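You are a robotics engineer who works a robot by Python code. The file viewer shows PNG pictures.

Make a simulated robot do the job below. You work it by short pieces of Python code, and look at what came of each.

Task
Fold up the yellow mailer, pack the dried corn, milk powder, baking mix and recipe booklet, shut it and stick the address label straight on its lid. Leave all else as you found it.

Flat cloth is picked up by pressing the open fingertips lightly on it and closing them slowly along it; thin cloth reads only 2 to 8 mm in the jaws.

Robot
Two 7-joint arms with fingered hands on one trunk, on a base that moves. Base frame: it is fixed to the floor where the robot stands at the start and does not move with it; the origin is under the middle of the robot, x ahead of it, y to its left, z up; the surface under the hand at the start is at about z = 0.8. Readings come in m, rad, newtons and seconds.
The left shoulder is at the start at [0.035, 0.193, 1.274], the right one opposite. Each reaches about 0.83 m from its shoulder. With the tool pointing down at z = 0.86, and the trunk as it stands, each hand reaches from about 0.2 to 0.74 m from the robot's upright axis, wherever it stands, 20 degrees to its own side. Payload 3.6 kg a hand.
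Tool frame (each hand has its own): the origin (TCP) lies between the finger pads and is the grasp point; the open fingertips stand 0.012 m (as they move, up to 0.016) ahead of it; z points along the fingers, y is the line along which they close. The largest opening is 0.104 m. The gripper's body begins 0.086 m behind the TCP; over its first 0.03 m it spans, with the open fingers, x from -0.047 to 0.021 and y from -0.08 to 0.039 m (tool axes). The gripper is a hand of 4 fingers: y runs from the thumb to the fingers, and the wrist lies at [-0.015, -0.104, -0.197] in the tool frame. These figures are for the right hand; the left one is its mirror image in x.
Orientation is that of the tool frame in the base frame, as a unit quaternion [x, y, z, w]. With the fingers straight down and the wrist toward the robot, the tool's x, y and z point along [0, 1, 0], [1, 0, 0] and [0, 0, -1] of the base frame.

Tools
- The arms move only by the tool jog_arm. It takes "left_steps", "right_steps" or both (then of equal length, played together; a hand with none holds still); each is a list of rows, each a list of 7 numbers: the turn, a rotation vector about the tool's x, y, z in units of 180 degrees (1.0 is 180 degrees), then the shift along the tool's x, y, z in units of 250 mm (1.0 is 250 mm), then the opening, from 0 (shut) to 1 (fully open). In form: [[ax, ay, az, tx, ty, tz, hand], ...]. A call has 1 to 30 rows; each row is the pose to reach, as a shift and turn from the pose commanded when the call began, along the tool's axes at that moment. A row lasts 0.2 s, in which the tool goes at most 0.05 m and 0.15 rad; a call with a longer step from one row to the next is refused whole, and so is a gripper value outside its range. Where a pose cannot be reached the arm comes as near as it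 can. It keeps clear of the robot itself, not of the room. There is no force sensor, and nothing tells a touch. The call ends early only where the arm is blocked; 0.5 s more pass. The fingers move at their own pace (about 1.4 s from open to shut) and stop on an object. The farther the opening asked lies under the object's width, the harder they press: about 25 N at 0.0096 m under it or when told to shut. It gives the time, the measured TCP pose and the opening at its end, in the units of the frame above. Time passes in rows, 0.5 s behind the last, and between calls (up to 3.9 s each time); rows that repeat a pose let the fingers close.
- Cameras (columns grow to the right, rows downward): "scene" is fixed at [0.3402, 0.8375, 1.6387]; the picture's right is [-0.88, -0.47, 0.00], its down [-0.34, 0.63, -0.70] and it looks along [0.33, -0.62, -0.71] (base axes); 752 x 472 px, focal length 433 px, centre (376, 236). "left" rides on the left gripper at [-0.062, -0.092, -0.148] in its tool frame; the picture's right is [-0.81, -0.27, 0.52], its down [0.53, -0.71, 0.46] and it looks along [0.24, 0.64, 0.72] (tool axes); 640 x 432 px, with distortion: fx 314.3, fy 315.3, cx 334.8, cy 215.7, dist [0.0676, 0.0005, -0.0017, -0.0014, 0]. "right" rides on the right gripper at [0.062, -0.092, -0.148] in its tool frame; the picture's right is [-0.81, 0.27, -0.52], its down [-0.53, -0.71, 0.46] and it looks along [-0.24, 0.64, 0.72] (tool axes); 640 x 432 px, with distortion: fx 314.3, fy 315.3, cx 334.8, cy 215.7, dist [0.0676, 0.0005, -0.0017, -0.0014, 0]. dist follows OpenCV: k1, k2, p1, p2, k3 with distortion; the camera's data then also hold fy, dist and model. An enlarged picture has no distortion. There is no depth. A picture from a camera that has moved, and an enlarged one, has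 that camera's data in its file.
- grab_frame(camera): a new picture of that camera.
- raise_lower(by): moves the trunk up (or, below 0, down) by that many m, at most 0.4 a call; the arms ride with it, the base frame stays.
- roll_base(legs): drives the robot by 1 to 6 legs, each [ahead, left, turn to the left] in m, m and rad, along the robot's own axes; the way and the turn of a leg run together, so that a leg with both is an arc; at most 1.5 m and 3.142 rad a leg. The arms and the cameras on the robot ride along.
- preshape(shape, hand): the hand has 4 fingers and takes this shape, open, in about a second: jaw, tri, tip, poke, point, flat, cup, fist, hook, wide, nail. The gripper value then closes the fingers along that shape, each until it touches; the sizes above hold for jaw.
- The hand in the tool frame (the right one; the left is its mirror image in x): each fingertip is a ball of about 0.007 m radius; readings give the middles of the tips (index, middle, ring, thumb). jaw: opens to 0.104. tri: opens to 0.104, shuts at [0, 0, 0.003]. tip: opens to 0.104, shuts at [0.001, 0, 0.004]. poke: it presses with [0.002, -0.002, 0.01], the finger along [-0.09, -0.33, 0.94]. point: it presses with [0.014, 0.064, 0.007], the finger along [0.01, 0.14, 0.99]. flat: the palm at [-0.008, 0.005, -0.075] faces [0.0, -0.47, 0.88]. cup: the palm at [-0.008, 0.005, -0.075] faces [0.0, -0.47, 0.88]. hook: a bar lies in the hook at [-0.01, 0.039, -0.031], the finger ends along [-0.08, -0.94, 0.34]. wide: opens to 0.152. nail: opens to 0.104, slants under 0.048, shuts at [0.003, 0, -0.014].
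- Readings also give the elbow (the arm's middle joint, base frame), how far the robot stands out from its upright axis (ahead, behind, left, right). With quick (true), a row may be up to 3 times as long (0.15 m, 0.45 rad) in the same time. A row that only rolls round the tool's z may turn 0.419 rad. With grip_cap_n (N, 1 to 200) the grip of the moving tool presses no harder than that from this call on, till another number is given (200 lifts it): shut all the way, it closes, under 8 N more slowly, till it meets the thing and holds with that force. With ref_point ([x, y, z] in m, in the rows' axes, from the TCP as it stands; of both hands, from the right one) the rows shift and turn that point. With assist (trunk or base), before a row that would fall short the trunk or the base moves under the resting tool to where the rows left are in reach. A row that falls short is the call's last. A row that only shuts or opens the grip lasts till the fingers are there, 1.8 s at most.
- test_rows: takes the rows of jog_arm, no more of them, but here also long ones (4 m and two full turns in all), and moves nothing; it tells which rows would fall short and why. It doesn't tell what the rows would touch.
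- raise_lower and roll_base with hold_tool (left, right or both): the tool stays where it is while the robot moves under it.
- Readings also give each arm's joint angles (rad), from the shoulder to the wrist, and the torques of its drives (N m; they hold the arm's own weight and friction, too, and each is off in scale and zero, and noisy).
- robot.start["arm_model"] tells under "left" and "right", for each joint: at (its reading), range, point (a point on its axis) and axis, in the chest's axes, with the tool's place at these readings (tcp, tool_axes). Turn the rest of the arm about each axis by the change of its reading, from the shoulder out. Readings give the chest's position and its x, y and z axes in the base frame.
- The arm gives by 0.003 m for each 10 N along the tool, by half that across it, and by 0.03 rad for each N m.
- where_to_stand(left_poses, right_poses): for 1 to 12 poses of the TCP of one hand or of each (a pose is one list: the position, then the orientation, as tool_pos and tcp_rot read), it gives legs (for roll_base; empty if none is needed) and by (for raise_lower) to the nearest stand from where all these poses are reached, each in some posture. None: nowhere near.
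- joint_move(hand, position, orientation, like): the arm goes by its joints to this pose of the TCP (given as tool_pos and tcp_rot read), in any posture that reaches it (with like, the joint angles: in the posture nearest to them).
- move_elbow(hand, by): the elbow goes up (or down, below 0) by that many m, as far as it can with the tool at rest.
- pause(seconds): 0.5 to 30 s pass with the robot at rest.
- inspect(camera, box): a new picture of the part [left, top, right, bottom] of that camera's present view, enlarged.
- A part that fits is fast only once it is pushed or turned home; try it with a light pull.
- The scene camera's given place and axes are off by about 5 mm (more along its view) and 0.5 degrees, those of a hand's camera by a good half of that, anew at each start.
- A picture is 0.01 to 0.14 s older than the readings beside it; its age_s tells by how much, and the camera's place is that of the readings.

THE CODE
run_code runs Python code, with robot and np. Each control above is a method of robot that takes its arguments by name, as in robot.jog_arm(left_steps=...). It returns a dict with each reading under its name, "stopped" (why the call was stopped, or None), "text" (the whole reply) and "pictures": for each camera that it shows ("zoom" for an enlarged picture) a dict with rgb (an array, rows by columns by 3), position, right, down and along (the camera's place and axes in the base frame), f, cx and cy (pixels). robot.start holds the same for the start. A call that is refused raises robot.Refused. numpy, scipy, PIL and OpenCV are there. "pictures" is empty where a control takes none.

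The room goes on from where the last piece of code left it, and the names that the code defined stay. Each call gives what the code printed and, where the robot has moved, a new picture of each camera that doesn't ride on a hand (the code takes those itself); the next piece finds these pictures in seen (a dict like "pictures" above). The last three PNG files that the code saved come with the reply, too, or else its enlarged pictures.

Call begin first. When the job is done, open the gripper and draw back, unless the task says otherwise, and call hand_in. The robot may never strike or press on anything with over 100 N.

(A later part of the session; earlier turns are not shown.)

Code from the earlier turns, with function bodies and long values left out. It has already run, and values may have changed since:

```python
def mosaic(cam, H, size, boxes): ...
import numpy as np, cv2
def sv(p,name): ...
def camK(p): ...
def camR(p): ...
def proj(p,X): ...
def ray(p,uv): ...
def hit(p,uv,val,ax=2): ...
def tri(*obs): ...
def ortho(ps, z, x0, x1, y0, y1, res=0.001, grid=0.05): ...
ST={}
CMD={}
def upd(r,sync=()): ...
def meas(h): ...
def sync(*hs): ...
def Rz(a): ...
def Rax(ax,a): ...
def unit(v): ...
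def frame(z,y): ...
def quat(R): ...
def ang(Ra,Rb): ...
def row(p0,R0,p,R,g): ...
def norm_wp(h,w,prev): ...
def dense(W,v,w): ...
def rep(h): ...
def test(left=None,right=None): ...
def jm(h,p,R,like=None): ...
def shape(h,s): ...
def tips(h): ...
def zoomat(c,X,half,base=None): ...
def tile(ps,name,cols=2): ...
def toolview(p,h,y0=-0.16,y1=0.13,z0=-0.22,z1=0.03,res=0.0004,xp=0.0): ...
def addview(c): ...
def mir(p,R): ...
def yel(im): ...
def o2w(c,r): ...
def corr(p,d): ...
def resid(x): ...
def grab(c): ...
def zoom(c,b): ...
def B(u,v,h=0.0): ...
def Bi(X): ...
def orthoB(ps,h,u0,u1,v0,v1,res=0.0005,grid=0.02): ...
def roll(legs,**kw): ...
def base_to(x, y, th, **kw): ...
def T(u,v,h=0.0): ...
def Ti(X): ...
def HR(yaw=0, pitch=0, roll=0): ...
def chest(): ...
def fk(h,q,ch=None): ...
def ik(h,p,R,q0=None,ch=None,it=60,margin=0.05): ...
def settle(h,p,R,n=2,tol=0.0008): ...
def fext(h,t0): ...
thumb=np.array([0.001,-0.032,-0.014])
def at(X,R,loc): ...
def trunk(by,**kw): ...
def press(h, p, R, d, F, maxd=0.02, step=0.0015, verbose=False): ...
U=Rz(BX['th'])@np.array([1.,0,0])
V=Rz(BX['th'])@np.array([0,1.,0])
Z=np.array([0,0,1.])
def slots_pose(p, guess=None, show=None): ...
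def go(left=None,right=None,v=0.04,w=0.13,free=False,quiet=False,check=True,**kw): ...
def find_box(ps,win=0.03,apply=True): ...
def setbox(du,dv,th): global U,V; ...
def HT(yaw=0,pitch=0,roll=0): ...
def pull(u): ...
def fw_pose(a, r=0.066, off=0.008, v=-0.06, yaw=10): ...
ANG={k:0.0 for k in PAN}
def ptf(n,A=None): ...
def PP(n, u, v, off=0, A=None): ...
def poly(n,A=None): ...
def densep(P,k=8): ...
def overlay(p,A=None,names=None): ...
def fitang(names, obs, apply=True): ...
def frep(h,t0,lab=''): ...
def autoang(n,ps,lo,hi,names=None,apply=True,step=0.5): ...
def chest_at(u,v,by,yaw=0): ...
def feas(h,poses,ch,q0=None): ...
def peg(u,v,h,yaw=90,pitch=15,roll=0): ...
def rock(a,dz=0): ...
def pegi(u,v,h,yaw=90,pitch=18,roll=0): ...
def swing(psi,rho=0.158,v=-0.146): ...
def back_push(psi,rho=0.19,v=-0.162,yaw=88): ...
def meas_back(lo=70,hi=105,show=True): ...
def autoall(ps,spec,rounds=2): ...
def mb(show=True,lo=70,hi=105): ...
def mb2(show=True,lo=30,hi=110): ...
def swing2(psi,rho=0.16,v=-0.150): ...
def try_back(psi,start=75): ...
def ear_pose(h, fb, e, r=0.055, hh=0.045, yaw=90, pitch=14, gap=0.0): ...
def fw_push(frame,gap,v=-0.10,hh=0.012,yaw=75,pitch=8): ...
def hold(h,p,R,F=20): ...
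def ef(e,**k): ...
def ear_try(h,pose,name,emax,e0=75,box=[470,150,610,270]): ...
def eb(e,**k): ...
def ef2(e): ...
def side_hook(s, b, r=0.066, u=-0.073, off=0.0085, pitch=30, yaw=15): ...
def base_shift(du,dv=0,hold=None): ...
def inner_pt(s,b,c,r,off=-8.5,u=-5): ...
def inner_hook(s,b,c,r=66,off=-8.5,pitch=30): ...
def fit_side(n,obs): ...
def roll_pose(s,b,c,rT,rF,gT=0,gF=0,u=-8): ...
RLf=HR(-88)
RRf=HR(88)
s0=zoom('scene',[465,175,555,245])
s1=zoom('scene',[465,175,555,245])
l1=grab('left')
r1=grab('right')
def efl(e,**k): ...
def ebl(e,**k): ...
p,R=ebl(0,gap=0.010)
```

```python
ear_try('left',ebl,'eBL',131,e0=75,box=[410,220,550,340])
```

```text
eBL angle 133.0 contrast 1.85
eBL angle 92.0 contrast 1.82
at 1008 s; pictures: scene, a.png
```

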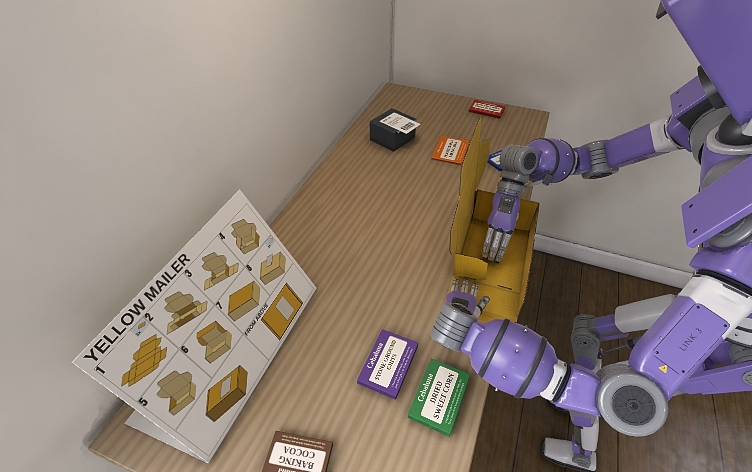

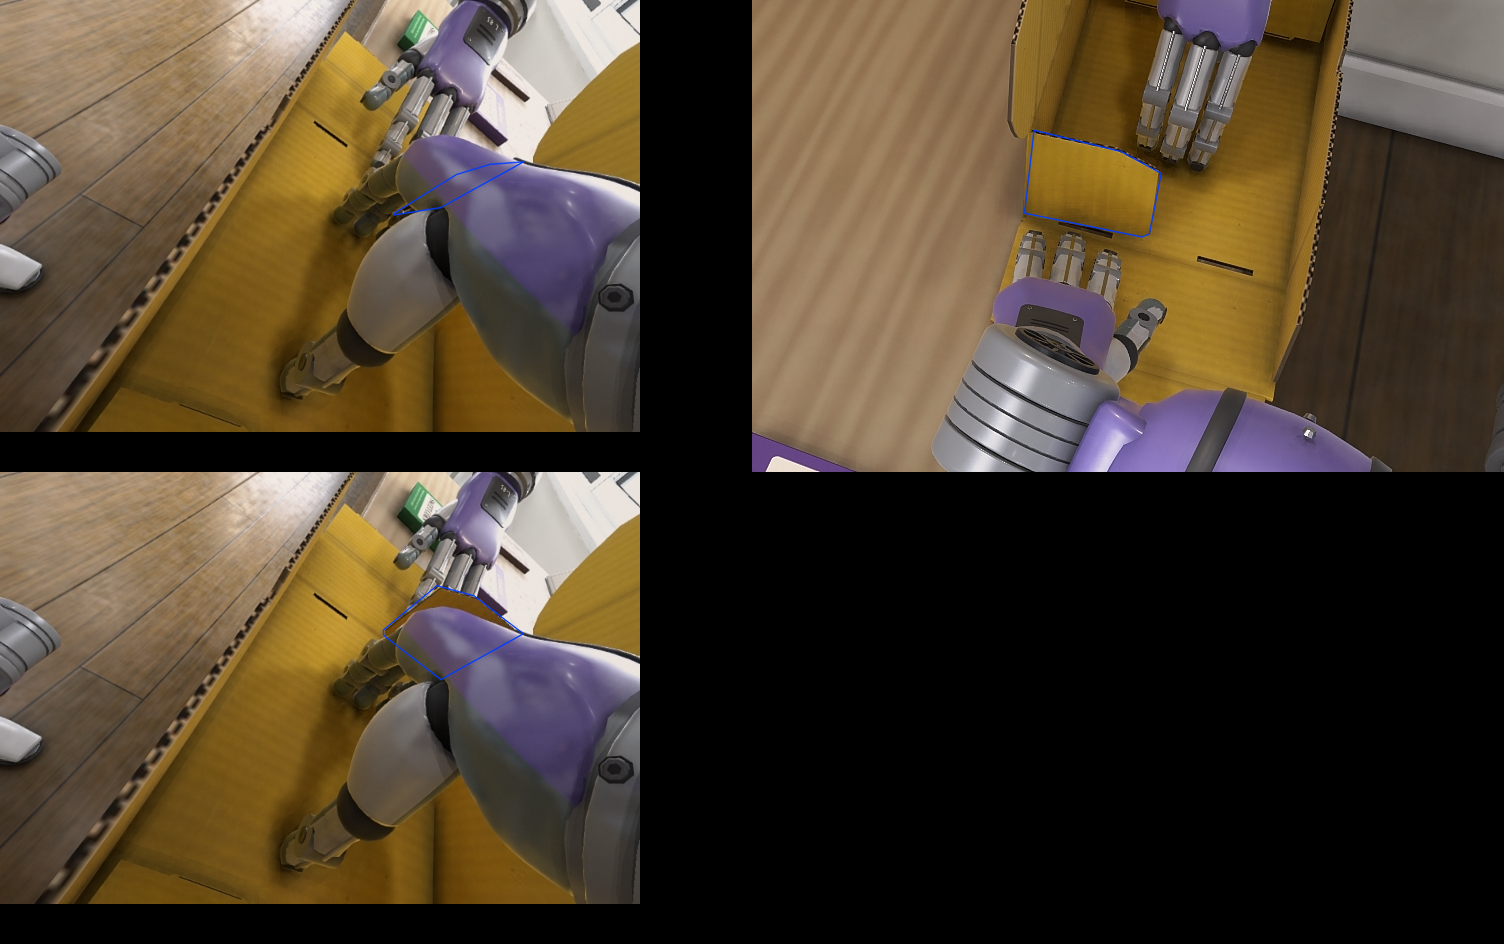

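```python
def efl(e,**k): return ear_pose('left',-1,e,**{**dict(yaw=np.interp(e,[0,60,120],[88,90,96]),r=np.interp(e,[70,120],[0.055,0.037]),hh=0.017,pitch=8),**k})
p,R=ebl(66);p2,R2=efl(0,gap=0.012)
go(left=[(p+V*0.085+Z*0.03,R),(p2+V*0.06+Z*0.03,R2),(p2+V*0.03,R2),(p2,R2)],v=0.025,free=True)
go(left=[efl(e) for e in (0,10,20,30,40,50,60)],v=0.008,quiet=True)
ear_try('left',efl,'eFL',127,e0=65,box=[430,220,570,350])
```

```text
left p [0.2545 0.2502 0.7799] err mm [-1.7 -1.2 -3.1] deg 0.3 w 0.0001 q [-0.04  1.    0.15  2.04  1.71 -1.2  -1.38] tq [1.7 8.3 6.9 3.4 0.9 0.  0. ]
eFL angle 124.0 contrast 1.74
eFL angle 88.0 contrast 2.27
at 1022 s; pictures: scene, a.png
```

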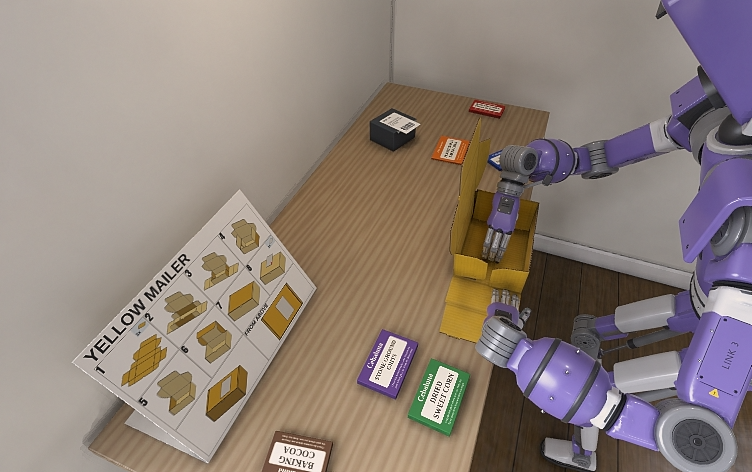

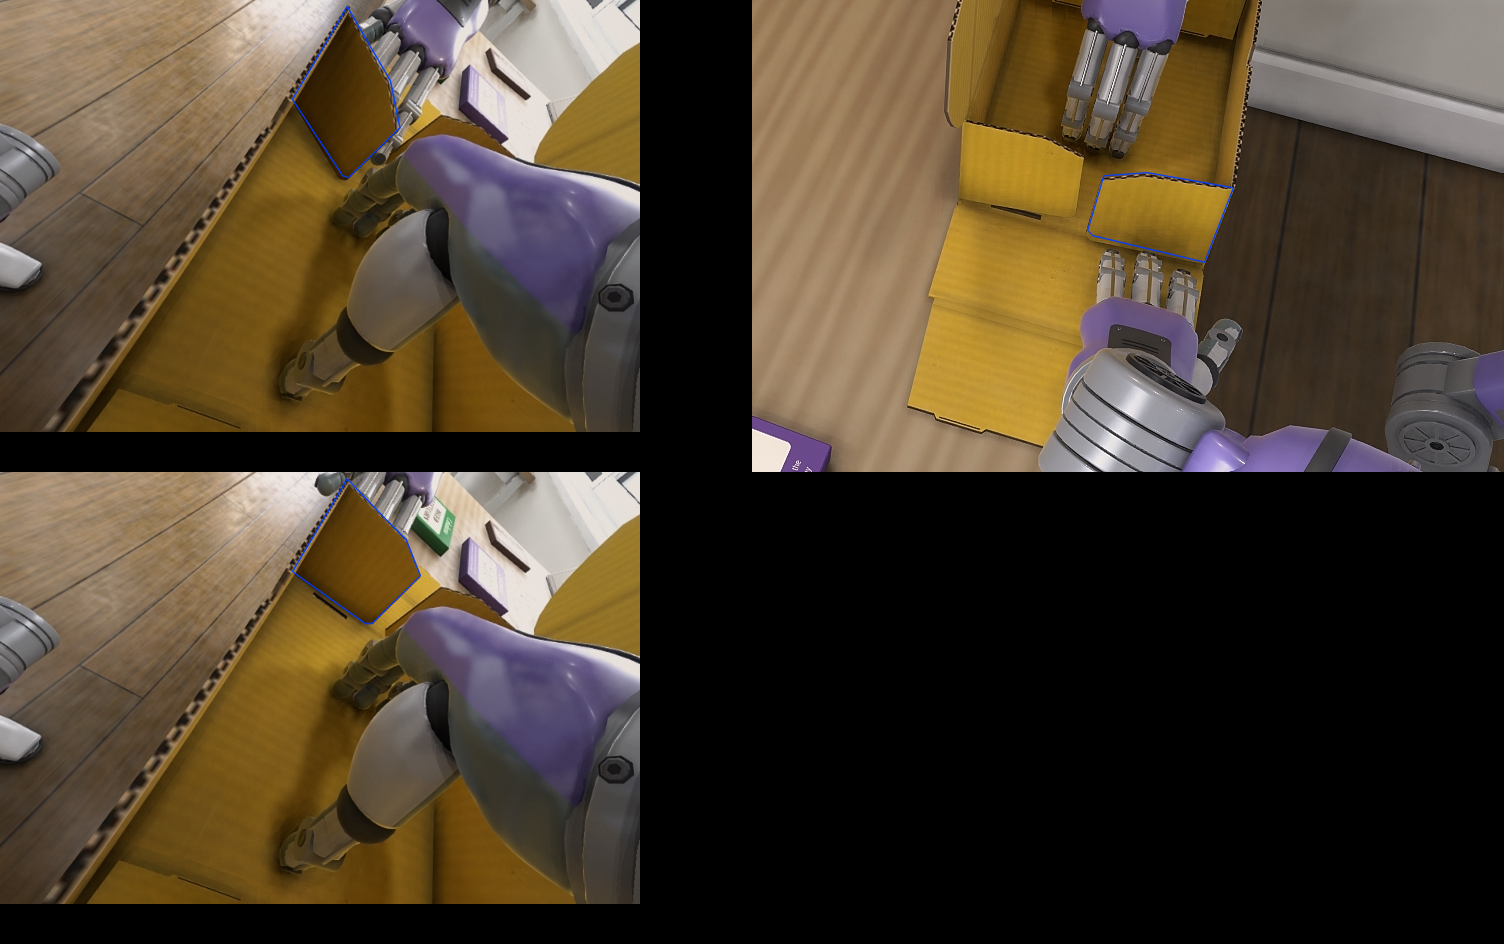

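```python
ear_try('left',efl,'eFL',130.5,e0=75,box=[430,220,570,350])
p,R=efl(66);go(left=[(p+V*0.05+Z*0.03,R),(p+V*0.08+Z*0.10+U*0.03,R)],free=True,quiet=True,v=0.025)
shape('left','nail');go(left=[(None,None,0.45)]*3,quiet=True)
s1=zoom('scene',[430,220,570,350]);r1=grab('right');l1=grab('left');find_box([s1,r1,l1])
autoall([s1,r1],[('eFL',10,None),('eBL',12,None)],1);tile([overlay(s1),overlay(r1)],'a.png')
```

```text
eFL angle 126.5 contrast 1.96
eFL angle 93.5 contrast 2.31
left nail 0.0939 [[0.0007, 0.0587, 0.0028], [0.0094, -0.0029, -0.0416], [0.0244, -0.0069, -0.0489], [-0.0087, -0.0513, 0.0036]]
slots not found 1
eFL angle 93.5 contrast 1.24
eBL angle 92.0 contrast 1.60
at 1033 s; pictures: scene, a.png
```

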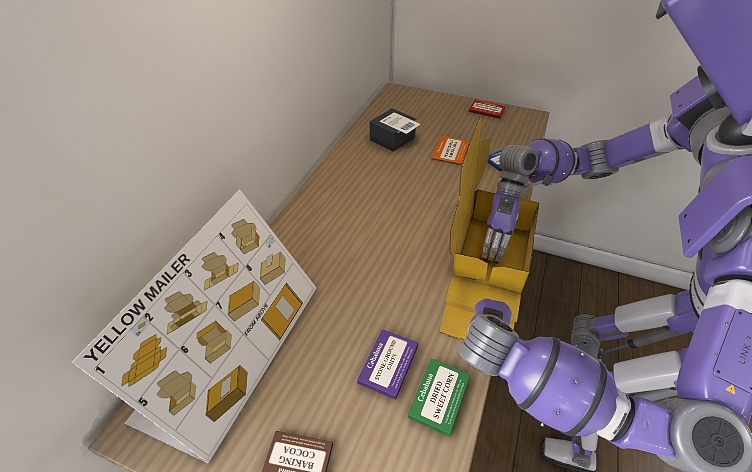

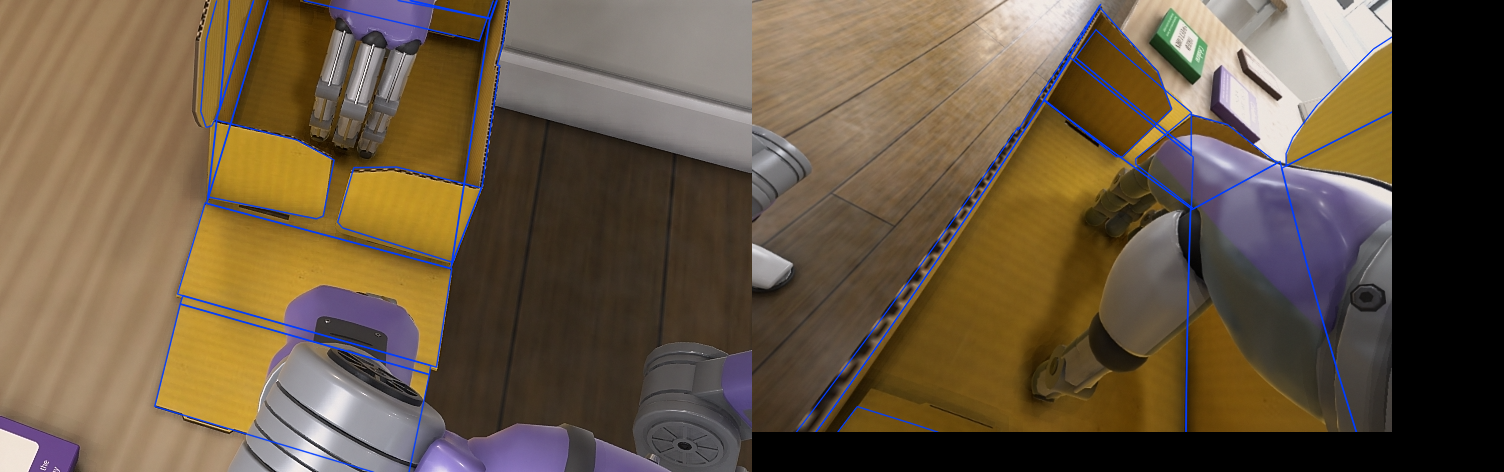

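```python
p,R=CMD['right'];go(right=[(p+Z*0.008,R),(p+Z*0.03,R)],free=True,quiet=True,v=0.005)
go(right=[(B(-0.01,-0.028,0.035),RRf,0.6)]*2,free=True,quiet=True)
base_shift(-0.072,hold='right')
settle('right',B(-0.01,-0.028,0.02),RRf);press('right',B(-0.01,-0.028,0.02),RRf,-Z,16,step=0.002,maxd=0.022)
thumbR=thumb.copy()
thumb=np.array([0,-0.0315,-0.0145])
go(left=[side_hook(1,0,u=-0.06,off=-0.05),side_hook(1,0,u=-0.103,off=-0.025),side_hook(1,0,u=-0.103,off=0.013)],v=0.02,free=True)
settle('left',*side_hook(1,0,u=-0.103,off=0.013))
l1=grab('left');s1=zoom('scene',[430,220,570,350]);tile([overlay(l1),overlay(s1),overlay(grab('right'))],'a.png');print(Bi(tips('left')))
```

```text
None [-0.6619  0.0186  0.    ]
right press s 0.0140 f [-2.6 -0.2 17.6] lag 7.3 tips [[-12.5, 11.0, 10.3], [4.6, 9.4, 10.0], [21.0, 10.8, 12.5], [-10.3, -67.6, 9.8]]
left p [0.3351 0.176  0.7904] err mm [-1.3 -0.8 -0.8] deg 0.2 w 0.0452 q [ 0.02  0.26 -0.01  2.22  0.33 -0.57 -0.11] tq [1.1 1.8 1.5 5.5 0.2 0.7 0.1]
[[-0.0505  0.1757  0.0172]
 [-0.0926  0.1967  0.0297]
 [-0.0967  0.214   0.0352]
 [-0.1028  0.1896 -0.0128]]
at 1048 s; pictures: scene, a.png
```

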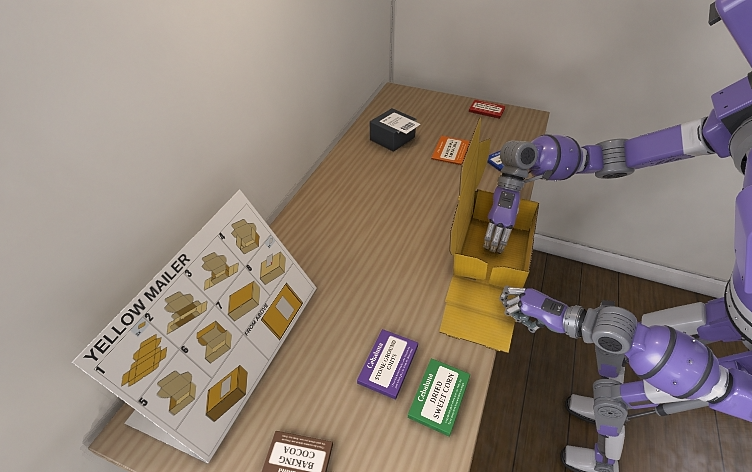

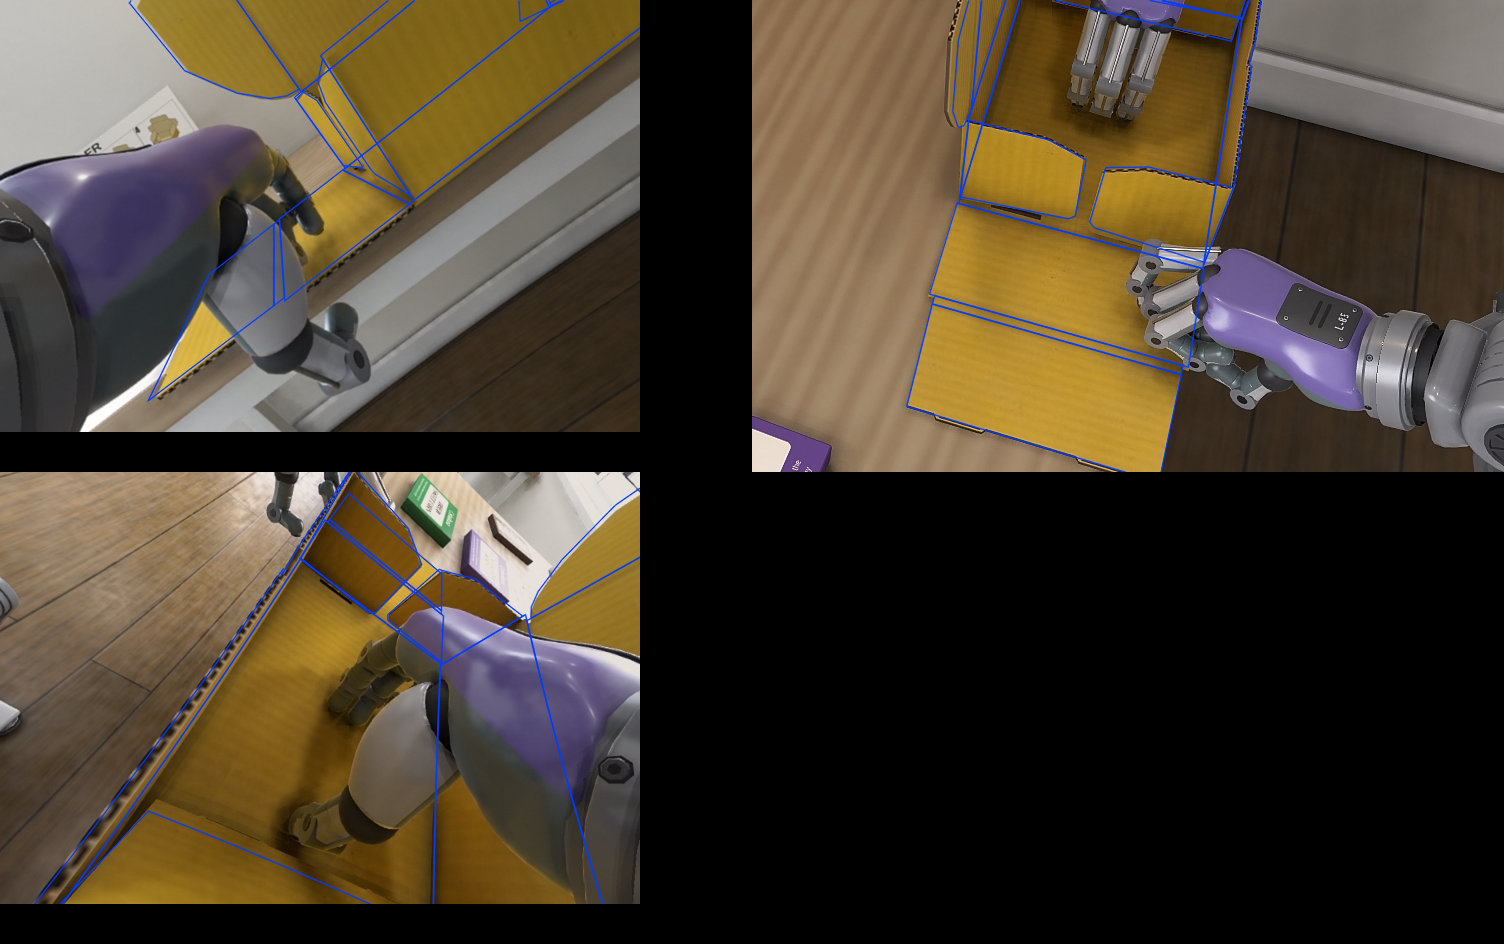

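```python
go(left=[side_hook(1,0,u=-0.072,off=0.012)],v=0.006,quiet=True)
go(left=[side_hook(1,b,u=u) for b,u in((5,-0.072),(12,-0.072),(18,-0.071),(25,-0.070),(35,-0.070),(45,-0.070),(55,-0.070))],v=0.008)
a1=zoom('scene',[410,220,570,350])
go(left=[side_hook(1,b,u=-0.070) for b in(48,40,32)]+[side_hook(1,30,u=-0.085)],v=0.008,quiet=True)
p,R=CMD['left']
go(left=[(p-U*0.016,R),(p-U*0.016+Z*0.035,R),(p+U*0.02+Z*0.10+V*0.02,HR(-25,10)),(B(-0.02,0.33,0.2),HR(-70,10))],v=0.015,free=True)
s1=zoom('scene',[410,220,570,350]);l1=grab('left');r1=grab('right');autoang('sideL',[s1,l1,r1],5,60,['sideL','inL'])
tile([a1,overlay(s1),overlay(l1),overlay(r1)],'a.png')
```

```text
left p [0.3724 0.1617 0.8508] err mm [0.1 1.2 2.8] deg 0.7 w 0.0463 q [ 0.3   0.22 -0.33  2.34 -0.33 -1.09 -0.14] tq [ 4.6 -0.8  0.6  6.4 -0.   0.9  0.1]
left p [0.3627 0.3305 1.0012] err mm [-0.8  1.   1.2] deg 0.6 w 0.0463 q [ 1.    0.9   0.09  1.65  1.67 -1.75 -0.86] tq [ 8.9 10.2  6.5  3.   0.6  0.4  0.1]
sideL angle 26.0 contrast 2.14
at 1059 s; pictures: scene, a.png
```

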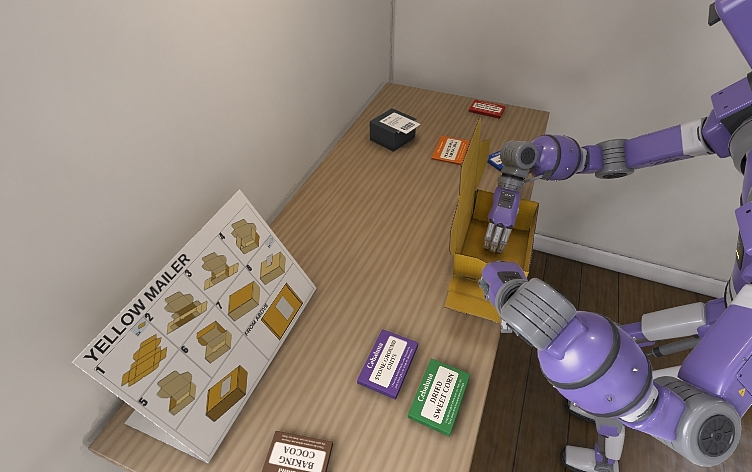

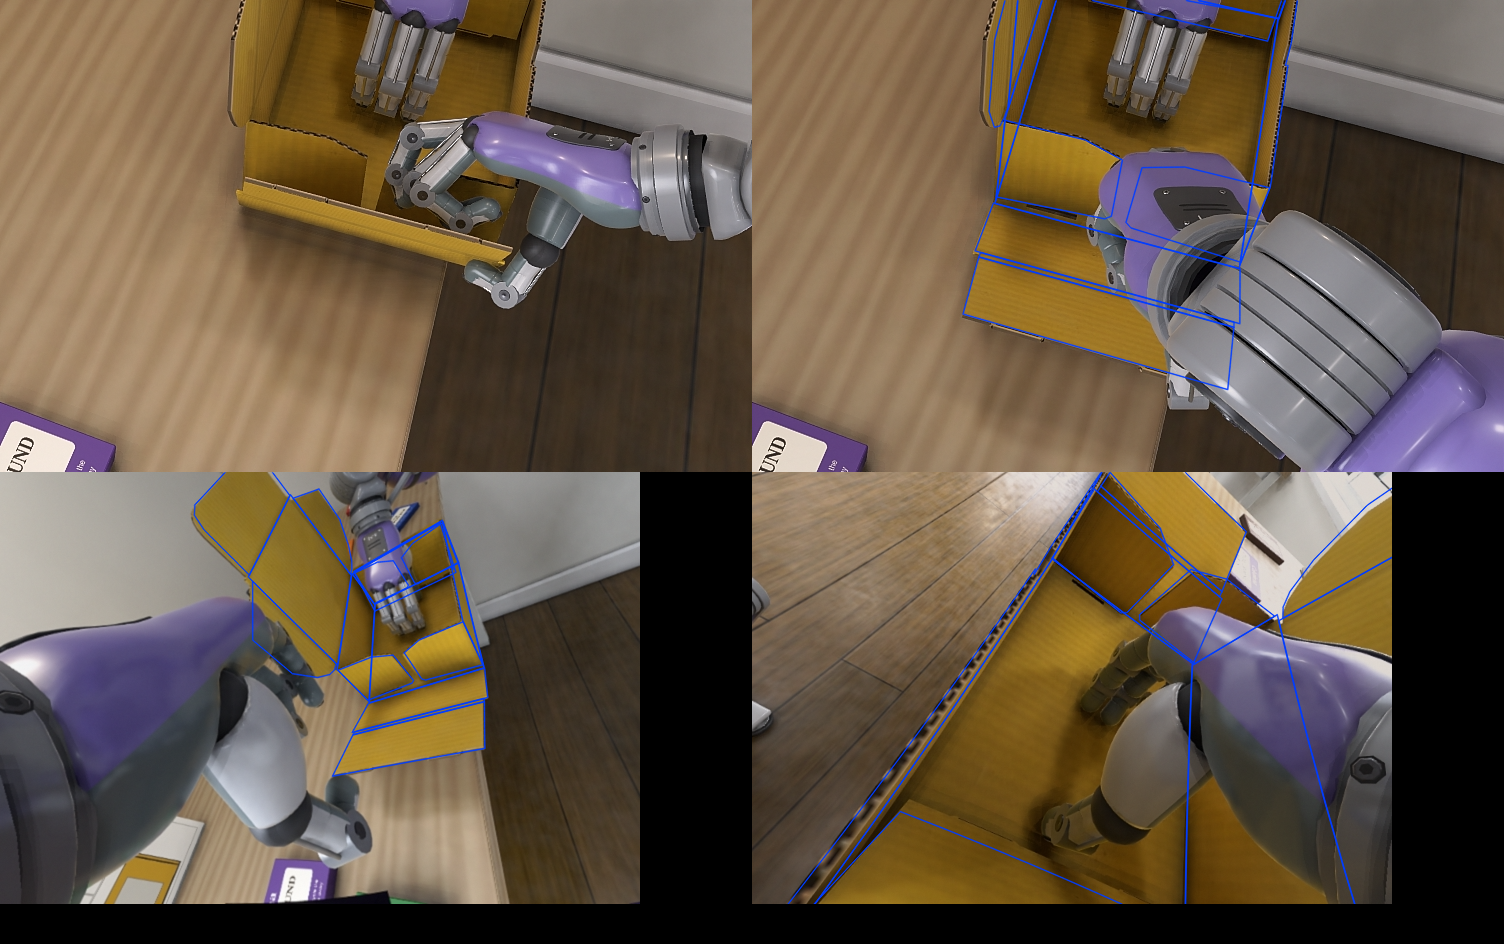

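```python
p,R=inner_hook(1,26,0,off=-14)
pre=[(p+V*0.04+Z*0.06,R),(p+V*0.035,R),(p,R)]
arc=[inner_hook(1,b,c) for b,c in((31,4),(40,10),(55,14),(65,16))]
test(left=pre+arc+[inner_hook(1,90,c) for c in(30,60,100)])
go(left=pre,v=0.015,free=True)
go(left=arc,v=0.01,quiet=True);t0=np.array(ST['left_joint torques'])
for b,c in((75,16),(85,16),(90,25),(90,45),(90,62),(90,80)):
    go(left=[inner_hook(1,b,c,r=62)],v=0.008,quiet=True);frep('left',t0,(b,c))
ANG.update(sideL=90,spL=40,inL=40)
tile([overlay(zoom('scene',[420,200,570,320])),overlay(grab('right')),overlay(grab('left'))],'a.png')
```

```text
every row is in reach
left fingertips at the last pose, as now bent (base frame): [[0.427, 0.006, 0.912], [0.43, 0.052, 0.924], [0.445, 0.062, 0.929], [0.419, 0.059, 0.882]]
left p [0.3914 0.2391 0.8589] err mm [-1.   0.3 -0.3] deg 0.6 w 0.0463 q [ 0.96  0.61 -0.09  1.24  1.76 -1.71 -1.46] tq [10.   6.9  4.9  4.2  1.   0.   0. ]
(75, 16) F [ 0.   0.1 -0.2] err [0.3 0.2 0.7] tips [[-6.0, 101.0, 179.0], [-6.0, 154.0, 151.0]]
(85, 16) F [0.  0.8 0.2] err [ 0.5  1.8 -1.8] tips [[-6.0, 76.0, 180.0], [-5.0, 130.0, 150.0]]
(90, 25) F [0.3 2.3 0.8] err [ 0.3 -0.1  0.4] tips [[-6.0, 51.0, 179.0], [-5.0, 105.0, 150.0]]
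(90, 45) F [0.1 4.2 2.1] err [ 0.3 -0.4  0.4] tips [[-6.0, 30.0, 169.0], [-5.0, 84.0, 139.0]]
(90, 62) F [-0.2  3.6  2.5] err [2.  0.3 0.3] tips [[-4.0, 17.0, 155.0], [-3.0, 71.0, 125.0]]
(90, 80) F [0.5 4.8 3.5] err [0.5 0.8 0.7] tips [[-6.0, 8.0, 137.0], [-5.0, 62.0, 108.0]]
at 1072 s; pictures: scene, a.png
```

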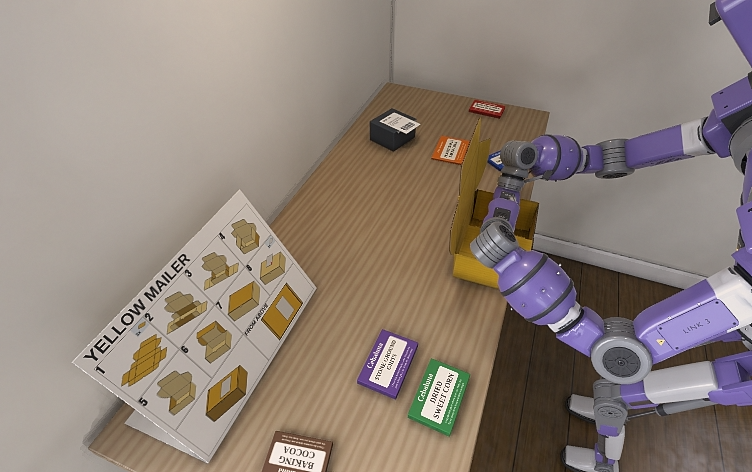

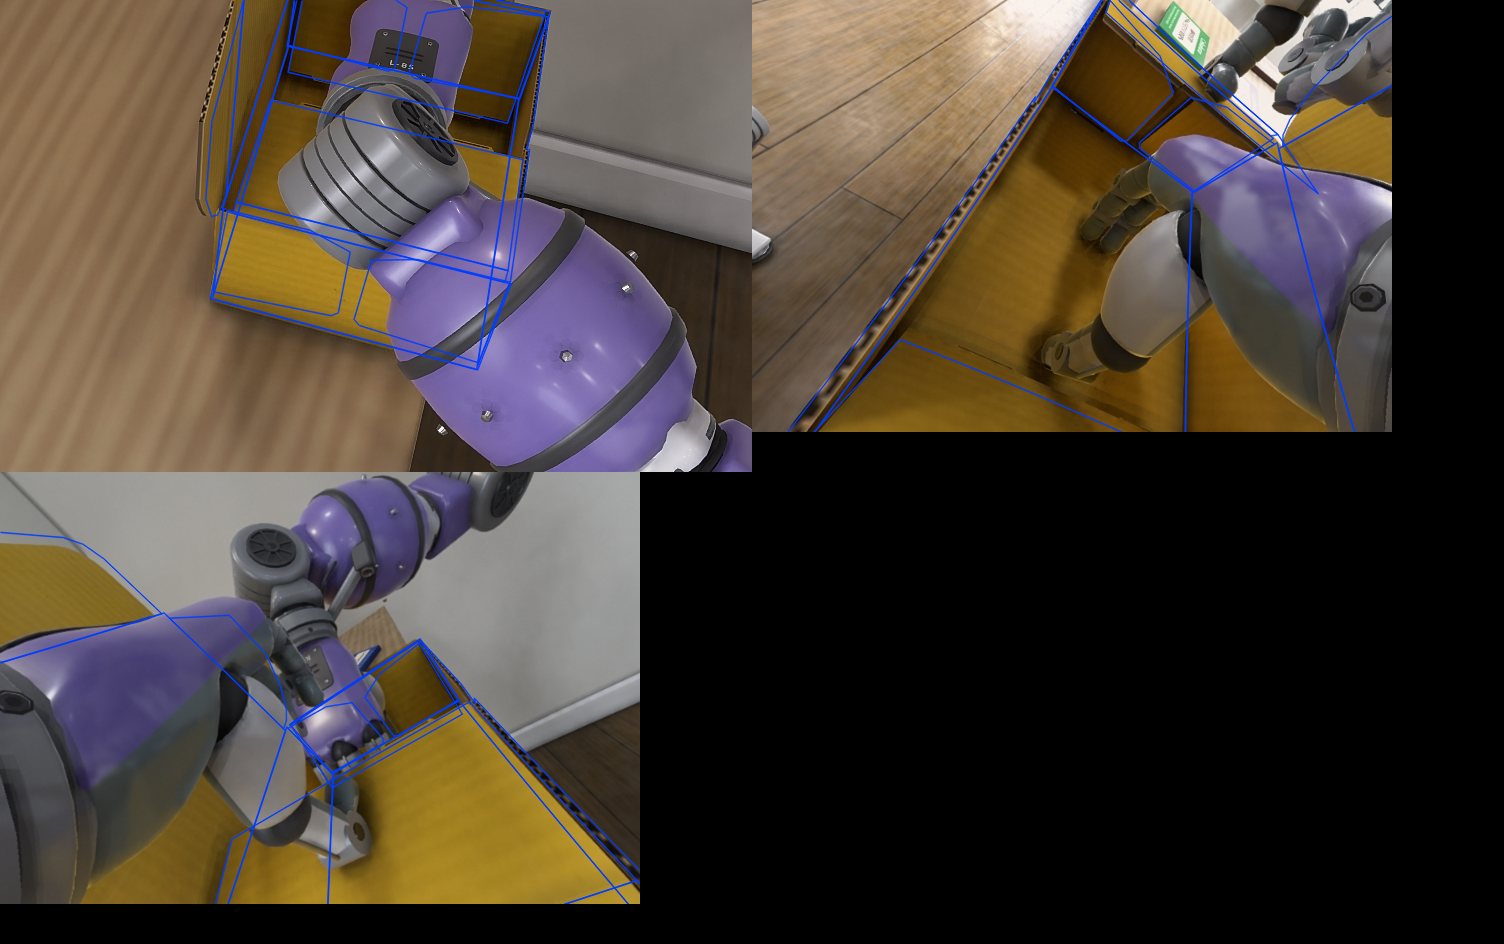

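```python
import inspect as _ins
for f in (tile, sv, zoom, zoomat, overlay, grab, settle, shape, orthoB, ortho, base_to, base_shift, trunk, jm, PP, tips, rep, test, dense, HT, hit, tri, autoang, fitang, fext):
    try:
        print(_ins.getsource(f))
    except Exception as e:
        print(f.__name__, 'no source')
ps=grab('scene');pl=grab('left');pr=grab('right')
tile([ps['rgb'],zoom('scene',[400,140,620,330])['rgb'],pl['rgb'],pr['rgb']],'a.png')
```

```text
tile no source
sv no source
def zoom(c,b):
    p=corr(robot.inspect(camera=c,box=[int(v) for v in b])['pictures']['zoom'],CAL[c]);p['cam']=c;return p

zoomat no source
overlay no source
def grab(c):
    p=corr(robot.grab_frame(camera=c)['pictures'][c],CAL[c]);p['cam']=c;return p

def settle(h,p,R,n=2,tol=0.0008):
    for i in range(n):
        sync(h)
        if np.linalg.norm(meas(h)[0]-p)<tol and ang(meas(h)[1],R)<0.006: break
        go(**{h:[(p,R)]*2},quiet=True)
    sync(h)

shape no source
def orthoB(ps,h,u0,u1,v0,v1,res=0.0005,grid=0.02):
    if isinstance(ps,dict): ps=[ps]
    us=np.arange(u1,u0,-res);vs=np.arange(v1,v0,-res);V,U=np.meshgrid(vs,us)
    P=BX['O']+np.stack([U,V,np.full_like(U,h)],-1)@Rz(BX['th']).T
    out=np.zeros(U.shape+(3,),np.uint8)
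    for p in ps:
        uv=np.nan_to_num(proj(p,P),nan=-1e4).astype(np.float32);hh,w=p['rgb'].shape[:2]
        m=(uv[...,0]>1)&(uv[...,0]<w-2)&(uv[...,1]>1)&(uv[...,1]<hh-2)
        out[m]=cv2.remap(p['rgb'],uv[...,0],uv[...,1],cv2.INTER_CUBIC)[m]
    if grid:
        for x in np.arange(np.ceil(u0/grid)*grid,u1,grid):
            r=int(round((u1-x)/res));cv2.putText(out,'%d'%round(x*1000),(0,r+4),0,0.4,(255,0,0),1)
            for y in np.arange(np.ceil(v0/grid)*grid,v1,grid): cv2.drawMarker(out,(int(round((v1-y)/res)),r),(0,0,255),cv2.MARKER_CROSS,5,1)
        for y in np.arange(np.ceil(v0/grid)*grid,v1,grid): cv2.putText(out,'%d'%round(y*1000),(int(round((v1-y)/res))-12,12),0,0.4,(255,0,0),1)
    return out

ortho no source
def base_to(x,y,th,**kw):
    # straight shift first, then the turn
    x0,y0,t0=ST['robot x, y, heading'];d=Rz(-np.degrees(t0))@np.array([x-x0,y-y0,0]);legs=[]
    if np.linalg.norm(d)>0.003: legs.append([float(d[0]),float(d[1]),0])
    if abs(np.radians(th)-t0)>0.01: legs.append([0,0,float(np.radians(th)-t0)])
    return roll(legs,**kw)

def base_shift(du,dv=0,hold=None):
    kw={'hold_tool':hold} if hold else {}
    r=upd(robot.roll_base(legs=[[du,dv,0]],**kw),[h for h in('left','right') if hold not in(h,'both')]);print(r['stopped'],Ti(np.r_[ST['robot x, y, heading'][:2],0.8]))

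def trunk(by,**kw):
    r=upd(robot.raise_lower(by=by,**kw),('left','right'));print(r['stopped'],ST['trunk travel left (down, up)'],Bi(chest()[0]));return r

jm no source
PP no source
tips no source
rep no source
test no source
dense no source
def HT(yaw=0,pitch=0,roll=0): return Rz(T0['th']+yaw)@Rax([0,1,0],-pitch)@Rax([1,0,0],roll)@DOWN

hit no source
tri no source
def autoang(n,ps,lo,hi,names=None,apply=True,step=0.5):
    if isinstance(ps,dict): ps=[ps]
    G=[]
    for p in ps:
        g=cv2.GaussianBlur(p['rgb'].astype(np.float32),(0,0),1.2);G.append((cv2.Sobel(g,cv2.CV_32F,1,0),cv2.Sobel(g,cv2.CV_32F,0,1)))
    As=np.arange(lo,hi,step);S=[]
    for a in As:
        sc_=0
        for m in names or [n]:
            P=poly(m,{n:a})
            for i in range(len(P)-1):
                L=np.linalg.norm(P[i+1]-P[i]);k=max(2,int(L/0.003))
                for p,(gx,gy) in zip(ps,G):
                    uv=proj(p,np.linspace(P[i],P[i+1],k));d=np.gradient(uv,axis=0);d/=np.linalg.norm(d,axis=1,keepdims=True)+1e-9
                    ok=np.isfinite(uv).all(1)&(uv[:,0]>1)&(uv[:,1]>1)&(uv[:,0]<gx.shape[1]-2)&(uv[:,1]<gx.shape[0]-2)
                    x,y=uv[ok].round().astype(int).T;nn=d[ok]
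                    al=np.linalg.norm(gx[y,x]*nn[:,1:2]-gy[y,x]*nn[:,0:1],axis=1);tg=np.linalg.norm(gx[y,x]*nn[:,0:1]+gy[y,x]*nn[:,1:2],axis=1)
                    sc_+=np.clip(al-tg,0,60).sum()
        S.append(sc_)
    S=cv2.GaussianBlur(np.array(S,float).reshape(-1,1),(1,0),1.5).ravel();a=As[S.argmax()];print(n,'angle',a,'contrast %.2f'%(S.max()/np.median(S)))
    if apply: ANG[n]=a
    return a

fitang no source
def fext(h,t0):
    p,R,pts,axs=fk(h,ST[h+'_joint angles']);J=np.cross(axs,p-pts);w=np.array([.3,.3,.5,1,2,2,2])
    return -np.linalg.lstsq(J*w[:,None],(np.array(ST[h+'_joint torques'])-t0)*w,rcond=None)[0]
at 1072 s; pictures: a.png
```

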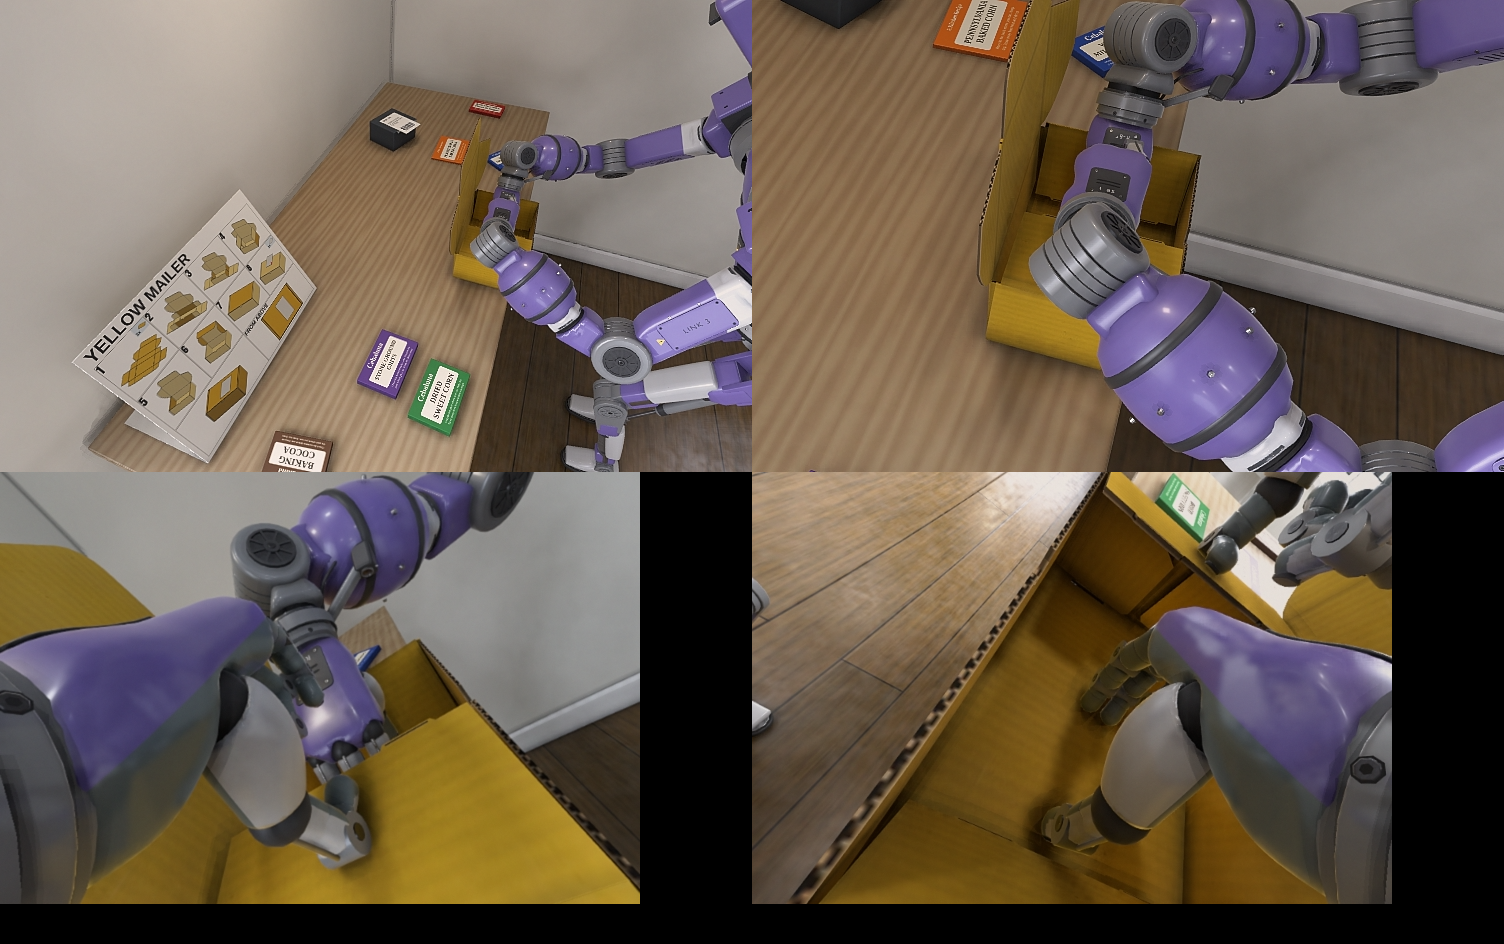

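```python
t0=np.array(ST['left_joint torques'])
go(left=[inner_hook(1,90,92,r=60,pitch=33),inner_hook(1,90,100,r=60,pitch=35)],v=0.008,w=0.06)
print(fext('left',t0).round(1))
a=grab('right')
go(left=[inner_hook(1,b,c,r=60) for b,c in[(90,80),(85,60),(75,48),(65,38),(55,30),(45,25)]],v=0.01,w=0.06)
tile([a['rgb'],grab('right')['rgb'],zoom('scene',[400,170,600,330])['rgb'],grab('left')['rgb']],'a.png')
```

```text
left p [0.4235 0.0314 0.8913] err mm [-0.4  0.3  0.6] deg 0.3 w 0.0467 q [ 0.96  0.32 -0.28  1.54  1.6  -1.41 -1.14] tq [ 9.8  1.2  2.8  3.8  0.6  0.2 -0. ]
[-0.1  0.3  1.4]
left p [0.4011 0.1865 0.9219] err mm [0.4 2.  1. ] deg 0.5 w 0.047 q [ 1.    0.58 -0.1   1.47  1.77 -1.65 -1.21] tq [10.6  5.8  4.9  4.   1.   0.2  0.1]
at 1078 s; pictures: scene, a.png
```

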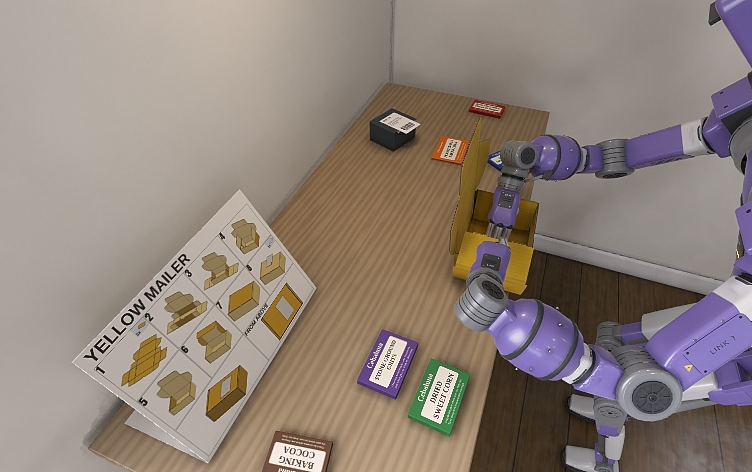

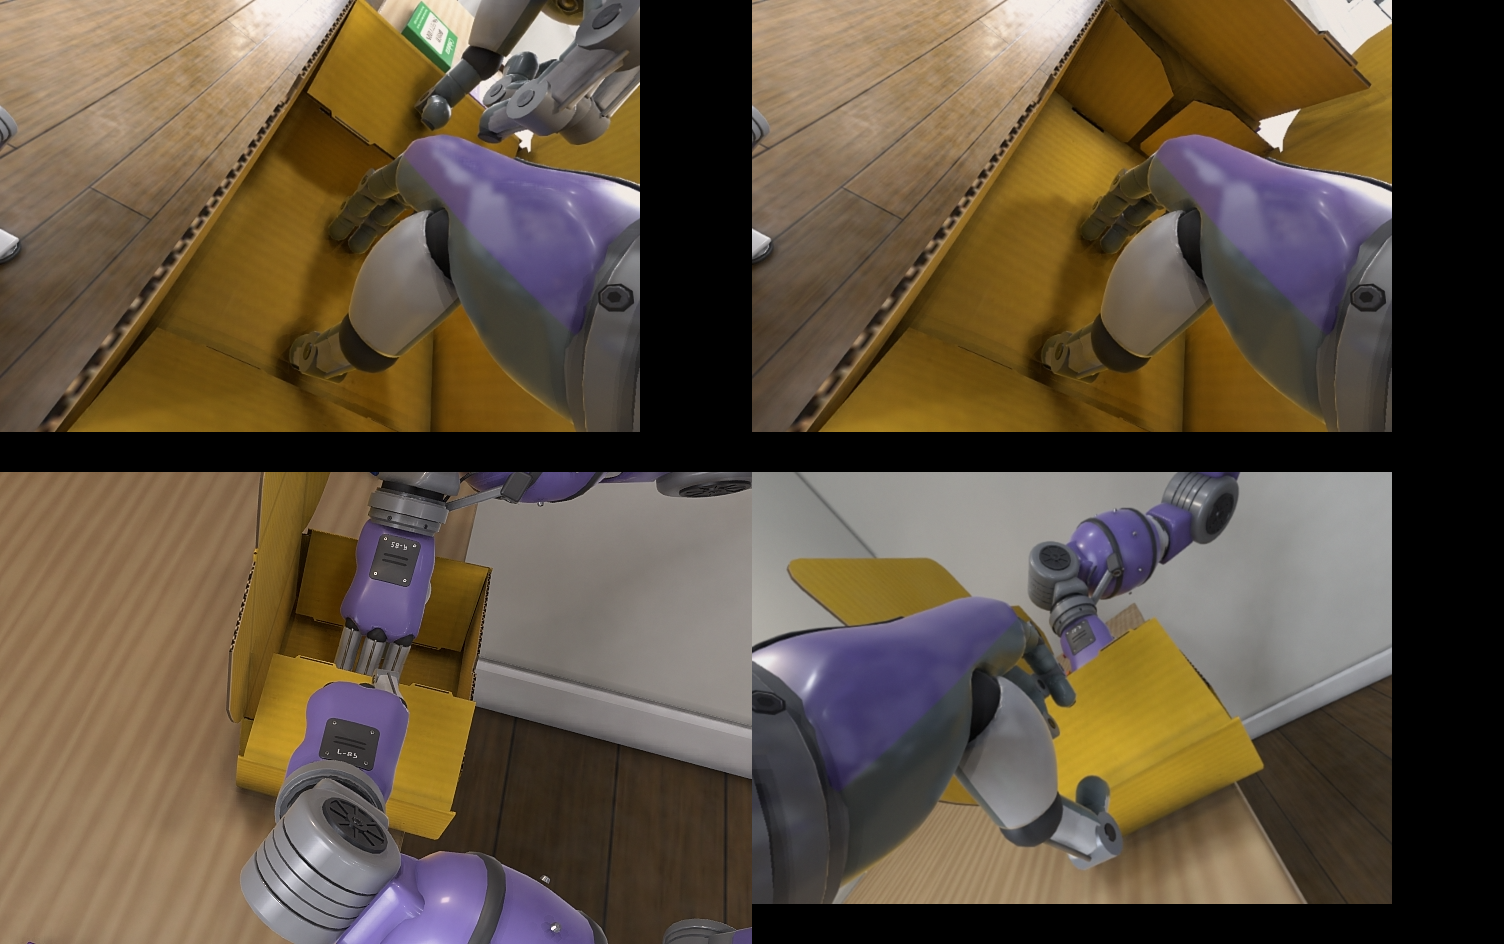

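```python
p,R=CMD['left']
go(left=[(p+V*0.03+Z*0.03,R),(p+V*0.04+Z*0.07,R)],v=0.03)
shape('left','jaw')
A=dict(sideL=69,spL=40.5,inL=40.5)
ANG.update(A)
z=zoom('scene',[420,200,570,320]);pr=grab('right');pl=grab('left')
tile([overlay(z,{},['sideL','inL','floor','front']),overlay(pr,{},['sideL','inL']),overlay(pl,{},['sideL','inL'])],'a.png')
```

```text
left p [0.3956 0.2266 0.9904] err mm [ 0.9  2.6 -0.5] deg 0.1 w 0.047 q [ 1.11  0.66 -0.05  1.46  1.86 -1.75 -1.1 ] tq [10.6  6.4  5.3  3.5  0.9  0.3 -0. ]
left jaw 0.0958 [[-0.0061, 0.0589, 0.0029], [0.0116, 0.0536, 0.0049], [0.0268, 0.0499, 0.0015], [-0.001, -0.0586, 0.0014]]
at 1080 s; pictures: scene, a.png
```

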